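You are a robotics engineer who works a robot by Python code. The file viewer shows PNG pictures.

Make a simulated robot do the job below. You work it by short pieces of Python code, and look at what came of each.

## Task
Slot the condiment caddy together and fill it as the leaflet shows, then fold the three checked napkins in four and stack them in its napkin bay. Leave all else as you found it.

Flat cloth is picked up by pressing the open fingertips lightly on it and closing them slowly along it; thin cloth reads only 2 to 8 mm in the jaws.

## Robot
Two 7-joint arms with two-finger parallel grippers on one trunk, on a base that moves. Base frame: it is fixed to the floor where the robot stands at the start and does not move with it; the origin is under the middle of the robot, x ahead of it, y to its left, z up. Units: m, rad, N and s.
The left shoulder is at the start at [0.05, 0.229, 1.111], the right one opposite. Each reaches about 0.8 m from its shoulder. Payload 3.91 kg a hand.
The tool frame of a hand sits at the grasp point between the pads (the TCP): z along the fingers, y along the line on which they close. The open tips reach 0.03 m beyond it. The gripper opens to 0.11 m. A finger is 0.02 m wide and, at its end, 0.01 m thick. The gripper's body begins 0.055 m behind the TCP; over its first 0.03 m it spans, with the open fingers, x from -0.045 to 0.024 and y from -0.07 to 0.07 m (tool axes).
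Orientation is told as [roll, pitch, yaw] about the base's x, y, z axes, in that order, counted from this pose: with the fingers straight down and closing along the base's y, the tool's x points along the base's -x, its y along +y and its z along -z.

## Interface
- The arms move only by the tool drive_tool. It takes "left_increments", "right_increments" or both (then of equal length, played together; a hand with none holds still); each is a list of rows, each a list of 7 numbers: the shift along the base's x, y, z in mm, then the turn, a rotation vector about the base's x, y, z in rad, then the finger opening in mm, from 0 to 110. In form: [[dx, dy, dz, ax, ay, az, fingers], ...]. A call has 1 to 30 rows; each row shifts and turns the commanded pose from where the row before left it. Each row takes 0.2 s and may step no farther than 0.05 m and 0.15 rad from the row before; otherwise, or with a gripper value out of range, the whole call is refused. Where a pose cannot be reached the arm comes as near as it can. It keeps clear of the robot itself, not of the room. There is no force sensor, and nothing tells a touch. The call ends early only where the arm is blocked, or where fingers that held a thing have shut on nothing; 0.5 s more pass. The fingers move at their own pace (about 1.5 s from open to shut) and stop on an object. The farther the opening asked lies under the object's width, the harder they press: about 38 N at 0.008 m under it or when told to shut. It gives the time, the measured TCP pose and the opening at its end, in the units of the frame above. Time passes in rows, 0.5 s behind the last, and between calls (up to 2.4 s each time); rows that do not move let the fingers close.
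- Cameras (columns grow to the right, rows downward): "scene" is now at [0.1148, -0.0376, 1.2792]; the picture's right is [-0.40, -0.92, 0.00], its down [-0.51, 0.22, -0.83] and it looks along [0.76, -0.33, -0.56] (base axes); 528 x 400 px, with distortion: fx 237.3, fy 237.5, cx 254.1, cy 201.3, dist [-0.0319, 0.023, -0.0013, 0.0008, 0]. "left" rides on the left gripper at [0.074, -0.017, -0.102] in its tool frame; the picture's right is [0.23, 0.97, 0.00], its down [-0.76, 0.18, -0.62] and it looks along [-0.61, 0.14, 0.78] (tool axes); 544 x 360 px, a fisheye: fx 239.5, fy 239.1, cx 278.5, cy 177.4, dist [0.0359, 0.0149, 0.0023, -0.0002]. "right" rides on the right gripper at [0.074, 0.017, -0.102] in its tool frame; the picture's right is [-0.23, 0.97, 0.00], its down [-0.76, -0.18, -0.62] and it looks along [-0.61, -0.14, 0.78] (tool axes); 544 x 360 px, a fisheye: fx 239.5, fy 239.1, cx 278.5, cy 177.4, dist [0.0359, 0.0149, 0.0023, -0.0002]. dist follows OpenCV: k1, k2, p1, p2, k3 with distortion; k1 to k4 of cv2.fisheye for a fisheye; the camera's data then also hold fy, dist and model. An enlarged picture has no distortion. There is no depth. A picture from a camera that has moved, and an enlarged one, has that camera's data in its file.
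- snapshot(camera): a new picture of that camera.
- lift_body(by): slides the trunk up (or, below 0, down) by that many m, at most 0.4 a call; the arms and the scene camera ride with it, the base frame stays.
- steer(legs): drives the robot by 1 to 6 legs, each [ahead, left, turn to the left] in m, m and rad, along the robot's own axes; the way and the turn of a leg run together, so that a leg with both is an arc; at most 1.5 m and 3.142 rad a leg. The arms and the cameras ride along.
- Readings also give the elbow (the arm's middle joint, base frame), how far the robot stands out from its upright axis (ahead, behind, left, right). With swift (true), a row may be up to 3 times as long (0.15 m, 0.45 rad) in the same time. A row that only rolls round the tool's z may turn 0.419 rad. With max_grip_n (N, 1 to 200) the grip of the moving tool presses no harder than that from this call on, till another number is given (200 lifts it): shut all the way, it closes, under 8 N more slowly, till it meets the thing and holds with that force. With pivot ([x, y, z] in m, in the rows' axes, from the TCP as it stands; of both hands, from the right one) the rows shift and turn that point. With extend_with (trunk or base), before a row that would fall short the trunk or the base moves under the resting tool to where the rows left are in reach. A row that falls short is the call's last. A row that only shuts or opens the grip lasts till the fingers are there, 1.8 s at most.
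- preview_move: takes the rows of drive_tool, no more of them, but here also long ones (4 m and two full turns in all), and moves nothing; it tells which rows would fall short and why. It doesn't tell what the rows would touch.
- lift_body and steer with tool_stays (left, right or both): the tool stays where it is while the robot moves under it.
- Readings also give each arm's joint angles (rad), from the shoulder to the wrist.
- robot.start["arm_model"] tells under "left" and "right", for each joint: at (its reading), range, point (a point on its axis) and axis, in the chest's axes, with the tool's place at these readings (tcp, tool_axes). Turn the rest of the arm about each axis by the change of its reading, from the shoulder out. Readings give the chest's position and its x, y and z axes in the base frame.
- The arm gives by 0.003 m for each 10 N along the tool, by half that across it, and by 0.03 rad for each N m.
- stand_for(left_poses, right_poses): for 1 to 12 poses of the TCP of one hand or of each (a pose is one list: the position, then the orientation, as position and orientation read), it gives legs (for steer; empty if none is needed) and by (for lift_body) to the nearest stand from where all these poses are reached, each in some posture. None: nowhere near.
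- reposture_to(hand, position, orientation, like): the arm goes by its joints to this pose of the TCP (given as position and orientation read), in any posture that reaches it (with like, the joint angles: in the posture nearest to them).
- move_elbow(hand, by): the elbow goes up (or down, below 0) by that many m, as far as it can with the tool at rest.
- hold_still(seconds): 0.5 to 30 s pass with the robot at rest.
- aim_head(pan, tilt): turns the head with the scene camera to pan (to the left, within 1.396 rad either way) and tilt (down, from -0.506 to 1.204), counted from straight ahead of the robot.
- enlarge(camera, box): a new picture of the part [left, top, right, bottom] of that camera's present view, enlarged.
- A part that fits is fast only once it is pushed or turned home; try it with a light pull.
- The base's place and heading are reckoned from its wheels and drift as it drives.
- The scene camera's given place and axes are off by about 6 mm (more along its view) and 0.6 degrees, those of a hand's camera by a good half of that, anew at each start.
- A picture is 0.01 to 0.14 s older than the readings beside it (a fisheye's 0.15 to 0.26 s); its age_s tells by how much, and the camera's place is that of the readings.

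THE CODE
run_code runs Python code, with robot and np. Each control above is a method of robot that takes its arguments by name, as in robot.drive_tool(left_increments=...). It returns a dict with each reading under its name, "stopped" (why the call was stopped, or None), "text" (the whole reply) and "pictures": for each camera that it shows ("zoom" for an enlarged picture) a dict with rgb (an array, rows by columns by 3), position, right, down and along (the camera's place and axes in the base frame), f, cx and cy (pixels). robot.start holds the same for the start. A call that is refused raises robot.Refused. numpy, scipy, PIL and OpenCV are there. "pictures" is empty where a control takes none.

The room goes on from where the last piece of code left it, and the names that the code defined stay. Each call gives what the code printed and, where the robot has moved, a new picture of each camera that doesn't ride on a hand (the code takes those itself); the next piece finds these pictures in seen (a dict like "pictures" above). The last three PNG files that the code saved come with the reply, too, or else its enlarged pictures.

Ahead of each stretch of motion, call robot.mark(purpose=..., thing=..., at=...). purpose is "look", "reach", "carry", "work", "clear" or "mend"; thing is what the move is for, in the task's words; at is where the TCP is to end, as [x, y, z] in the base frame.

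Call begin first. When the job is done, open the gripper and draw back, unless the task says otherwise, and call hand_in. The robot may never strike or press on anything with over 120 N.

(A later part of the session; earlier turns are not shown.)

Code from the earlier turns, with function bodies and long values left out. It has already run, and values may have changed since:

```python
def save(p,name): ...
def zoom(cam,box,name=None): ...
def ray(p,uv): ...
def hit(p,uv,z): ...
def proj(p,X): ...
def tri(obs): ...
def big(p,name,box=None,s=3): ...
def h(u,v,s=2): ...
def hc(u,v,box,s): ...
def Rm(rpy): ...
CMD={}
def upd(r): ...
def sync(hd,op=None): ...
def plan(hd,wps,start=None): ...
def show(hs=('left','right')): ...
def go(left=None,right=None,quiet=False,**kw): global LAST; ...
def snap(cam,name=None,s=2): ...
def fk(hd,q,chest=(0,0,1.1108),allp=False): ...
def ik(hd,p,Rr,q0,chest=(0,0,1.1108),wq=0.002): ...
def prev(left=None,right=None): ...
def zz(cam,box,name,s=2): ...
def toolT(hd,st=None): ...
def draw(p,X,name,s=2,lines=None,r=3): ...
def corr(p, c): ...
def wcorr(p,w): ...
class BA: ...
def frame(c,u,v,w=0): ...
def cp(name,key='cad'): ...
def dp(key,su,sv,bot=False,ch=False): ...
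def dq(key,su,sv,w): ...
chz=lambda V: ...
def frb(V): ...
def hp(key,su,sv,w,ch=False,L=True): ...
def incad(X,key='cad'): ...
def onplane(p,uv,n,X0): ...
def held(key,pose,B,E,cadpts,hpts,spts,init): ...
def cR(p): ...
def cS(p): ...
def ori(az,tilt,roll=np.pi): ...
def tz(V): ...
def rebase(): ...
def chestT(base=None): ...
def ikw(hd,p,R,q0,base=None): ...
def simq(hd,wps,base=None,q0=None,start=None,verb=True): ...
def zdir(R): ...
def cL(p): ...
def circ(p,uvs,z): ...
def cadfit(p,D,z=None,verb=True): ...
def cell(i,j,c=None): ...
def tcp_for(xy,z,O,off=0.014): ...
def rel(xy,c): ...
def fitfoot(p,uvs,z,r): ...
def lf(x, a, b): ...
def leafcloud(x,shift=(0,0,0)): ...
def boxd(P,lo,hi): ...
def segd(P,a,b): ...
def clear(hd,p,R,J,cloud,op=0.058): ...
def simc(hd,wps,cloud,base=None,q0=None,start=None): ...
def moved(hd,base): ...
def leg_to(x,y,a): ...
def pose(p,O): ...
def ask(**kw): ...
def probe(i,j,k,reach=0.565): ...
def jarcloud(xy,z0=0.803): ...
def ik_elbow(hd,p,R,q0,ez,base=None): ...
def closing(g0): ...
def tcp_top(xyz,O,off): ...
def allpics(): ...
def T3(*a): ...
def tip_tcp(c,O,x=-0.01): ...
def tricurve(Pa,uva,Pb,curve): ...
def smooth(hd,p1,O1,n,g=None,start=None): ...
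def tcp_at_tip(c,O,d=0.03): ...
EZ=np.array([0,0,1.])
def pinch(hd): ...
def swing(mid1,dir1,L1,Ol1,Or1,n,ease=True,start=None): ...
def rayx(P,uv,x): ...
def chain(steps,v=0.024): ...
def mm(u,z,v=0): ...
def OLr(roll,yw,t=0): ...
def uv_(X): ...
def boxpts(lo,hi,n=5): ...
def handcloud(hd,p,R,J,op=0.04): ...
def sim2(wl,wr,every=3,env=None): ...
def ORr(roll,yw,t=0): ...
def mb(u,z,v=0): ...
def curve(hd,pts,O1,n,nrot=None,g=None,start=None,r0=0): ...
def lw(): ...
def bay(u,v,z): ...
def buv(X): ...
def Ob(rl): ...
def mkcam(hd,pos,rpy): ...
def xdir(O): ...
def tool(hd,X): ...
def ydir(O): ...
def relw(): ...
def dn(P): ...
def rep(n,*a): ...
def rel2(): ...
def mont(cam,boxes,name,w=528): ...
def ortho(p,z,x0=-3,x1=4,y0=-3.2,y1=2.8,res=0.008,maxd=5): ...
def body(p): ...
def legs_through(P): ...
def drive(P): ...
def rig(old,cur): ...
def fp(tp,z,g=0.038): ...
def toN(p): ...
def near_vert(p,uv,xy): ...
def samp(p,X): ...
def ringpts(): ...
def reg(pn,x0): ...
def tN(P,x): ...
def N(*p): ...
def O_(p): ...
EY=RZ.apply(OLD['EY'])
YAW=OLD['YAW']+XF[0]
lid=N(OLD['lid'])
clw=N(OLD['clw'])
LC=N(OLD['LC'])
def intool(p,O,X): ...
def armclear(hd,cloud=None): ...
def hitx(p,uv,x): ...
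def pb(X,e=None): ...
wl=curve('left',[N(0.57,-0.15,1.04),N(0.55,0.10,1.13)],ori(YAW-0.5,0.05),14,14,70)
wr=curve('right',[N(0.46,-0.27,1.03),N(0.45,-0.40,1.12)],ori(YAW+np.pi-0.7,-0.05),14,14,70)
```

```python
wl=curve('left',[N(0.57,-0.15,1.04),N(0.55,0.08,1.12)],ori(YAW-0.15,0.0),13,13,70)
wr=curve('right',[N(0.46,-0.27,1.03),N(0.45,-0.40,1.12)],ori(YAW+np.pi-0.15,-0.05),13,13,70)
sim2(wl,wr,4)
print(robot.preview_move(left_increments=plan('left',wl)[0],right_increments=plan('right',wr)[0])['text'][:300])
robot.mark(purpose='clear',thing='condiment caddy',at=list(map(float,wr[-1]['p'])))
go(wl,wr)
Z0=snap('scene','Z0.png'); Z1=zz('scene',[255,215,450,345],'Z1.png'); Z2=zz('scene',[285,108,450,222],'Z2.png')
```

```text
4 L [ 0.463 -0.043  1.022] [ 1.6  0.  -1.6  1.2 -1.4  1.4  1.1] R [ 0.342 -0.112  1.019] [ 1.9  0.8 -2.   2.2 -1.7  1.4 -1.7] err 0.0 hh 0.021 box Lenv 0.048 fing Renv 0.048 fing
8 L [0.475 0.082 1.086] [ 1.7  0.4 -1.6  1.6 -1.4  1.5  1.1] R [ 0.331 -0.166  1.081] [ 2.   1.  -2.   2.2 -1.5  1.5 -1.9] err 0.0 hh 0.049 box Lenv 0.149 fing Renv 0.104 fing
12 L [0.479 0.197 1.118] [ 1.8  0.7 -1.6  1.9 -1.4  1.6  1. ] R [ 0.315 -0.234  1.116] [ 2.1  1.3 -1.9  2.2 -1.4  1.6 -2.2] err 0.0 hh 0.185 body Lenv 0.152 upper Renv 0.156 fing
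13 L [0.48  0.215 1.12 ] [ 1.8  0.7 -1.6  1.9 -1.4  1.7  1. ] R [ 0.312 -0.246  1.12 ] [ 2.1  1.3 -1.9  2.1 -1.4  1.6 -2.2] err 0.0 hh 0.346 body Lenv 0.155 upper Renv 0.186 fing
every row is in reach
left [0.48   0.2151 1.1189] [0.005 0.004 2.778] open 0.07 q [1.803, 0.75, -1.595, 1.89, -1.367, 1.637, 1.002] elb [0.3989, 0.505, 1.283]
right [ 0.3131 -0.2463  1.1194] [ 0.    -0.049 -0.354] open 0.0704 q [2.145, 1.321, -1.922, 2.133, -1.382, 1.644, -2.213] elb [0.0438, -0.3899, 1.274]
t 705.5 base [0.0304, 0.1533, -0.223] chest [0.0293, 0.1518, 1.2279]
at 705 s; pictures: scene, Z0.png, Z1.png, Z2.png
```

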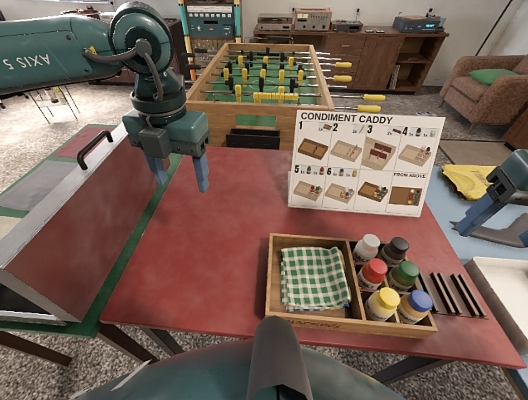

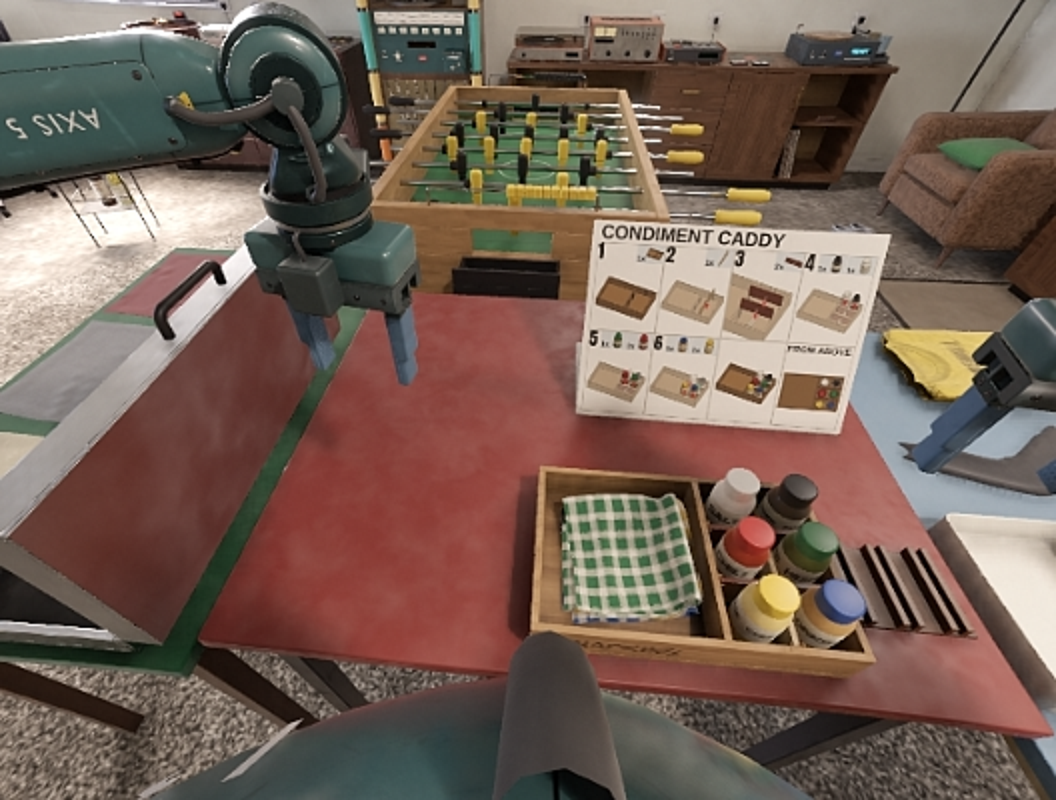

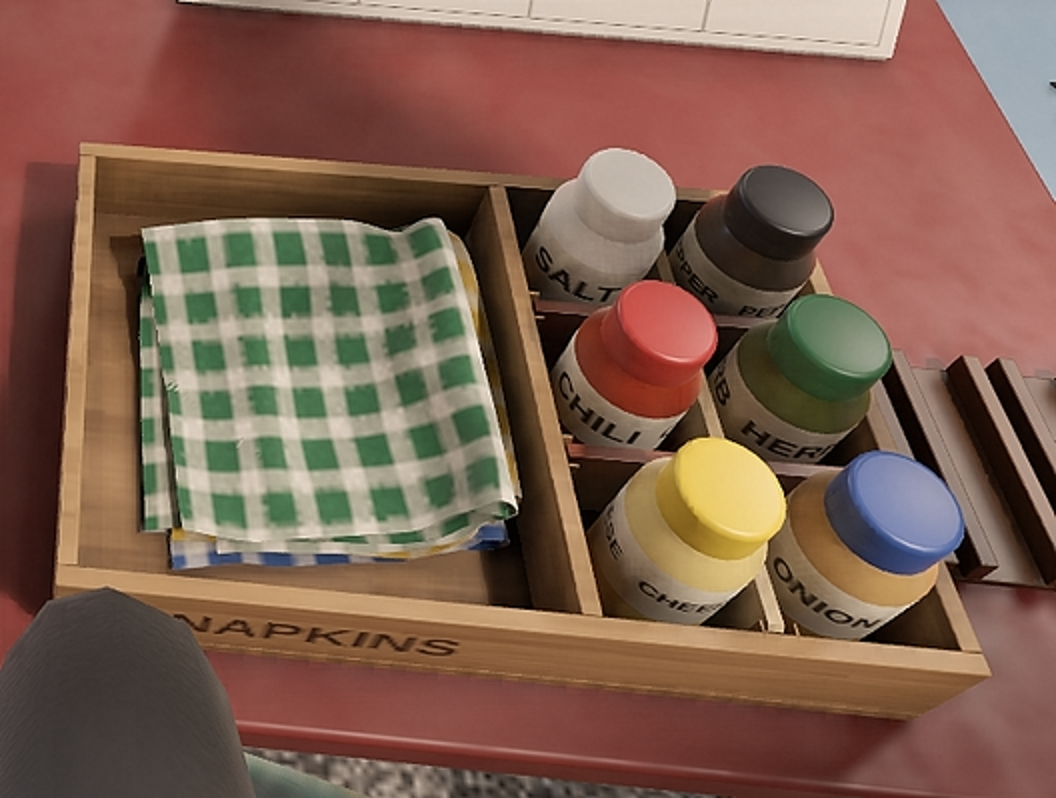

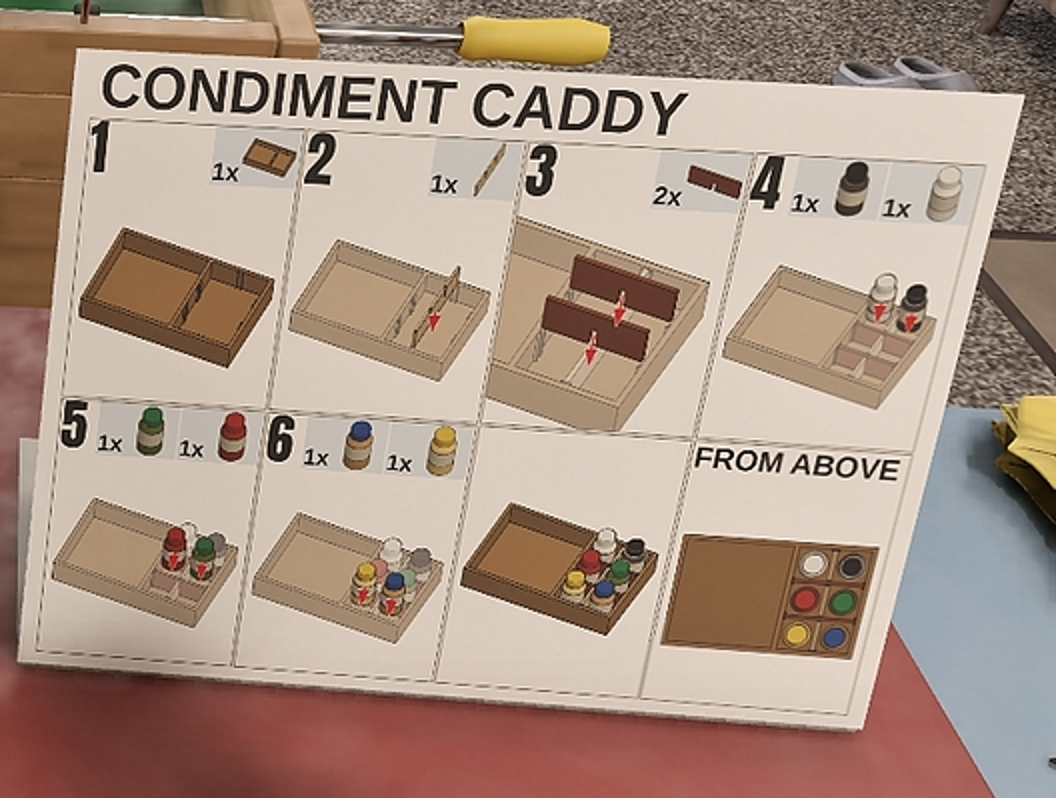

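Request:
hand_in()

```text
Handed in.
```

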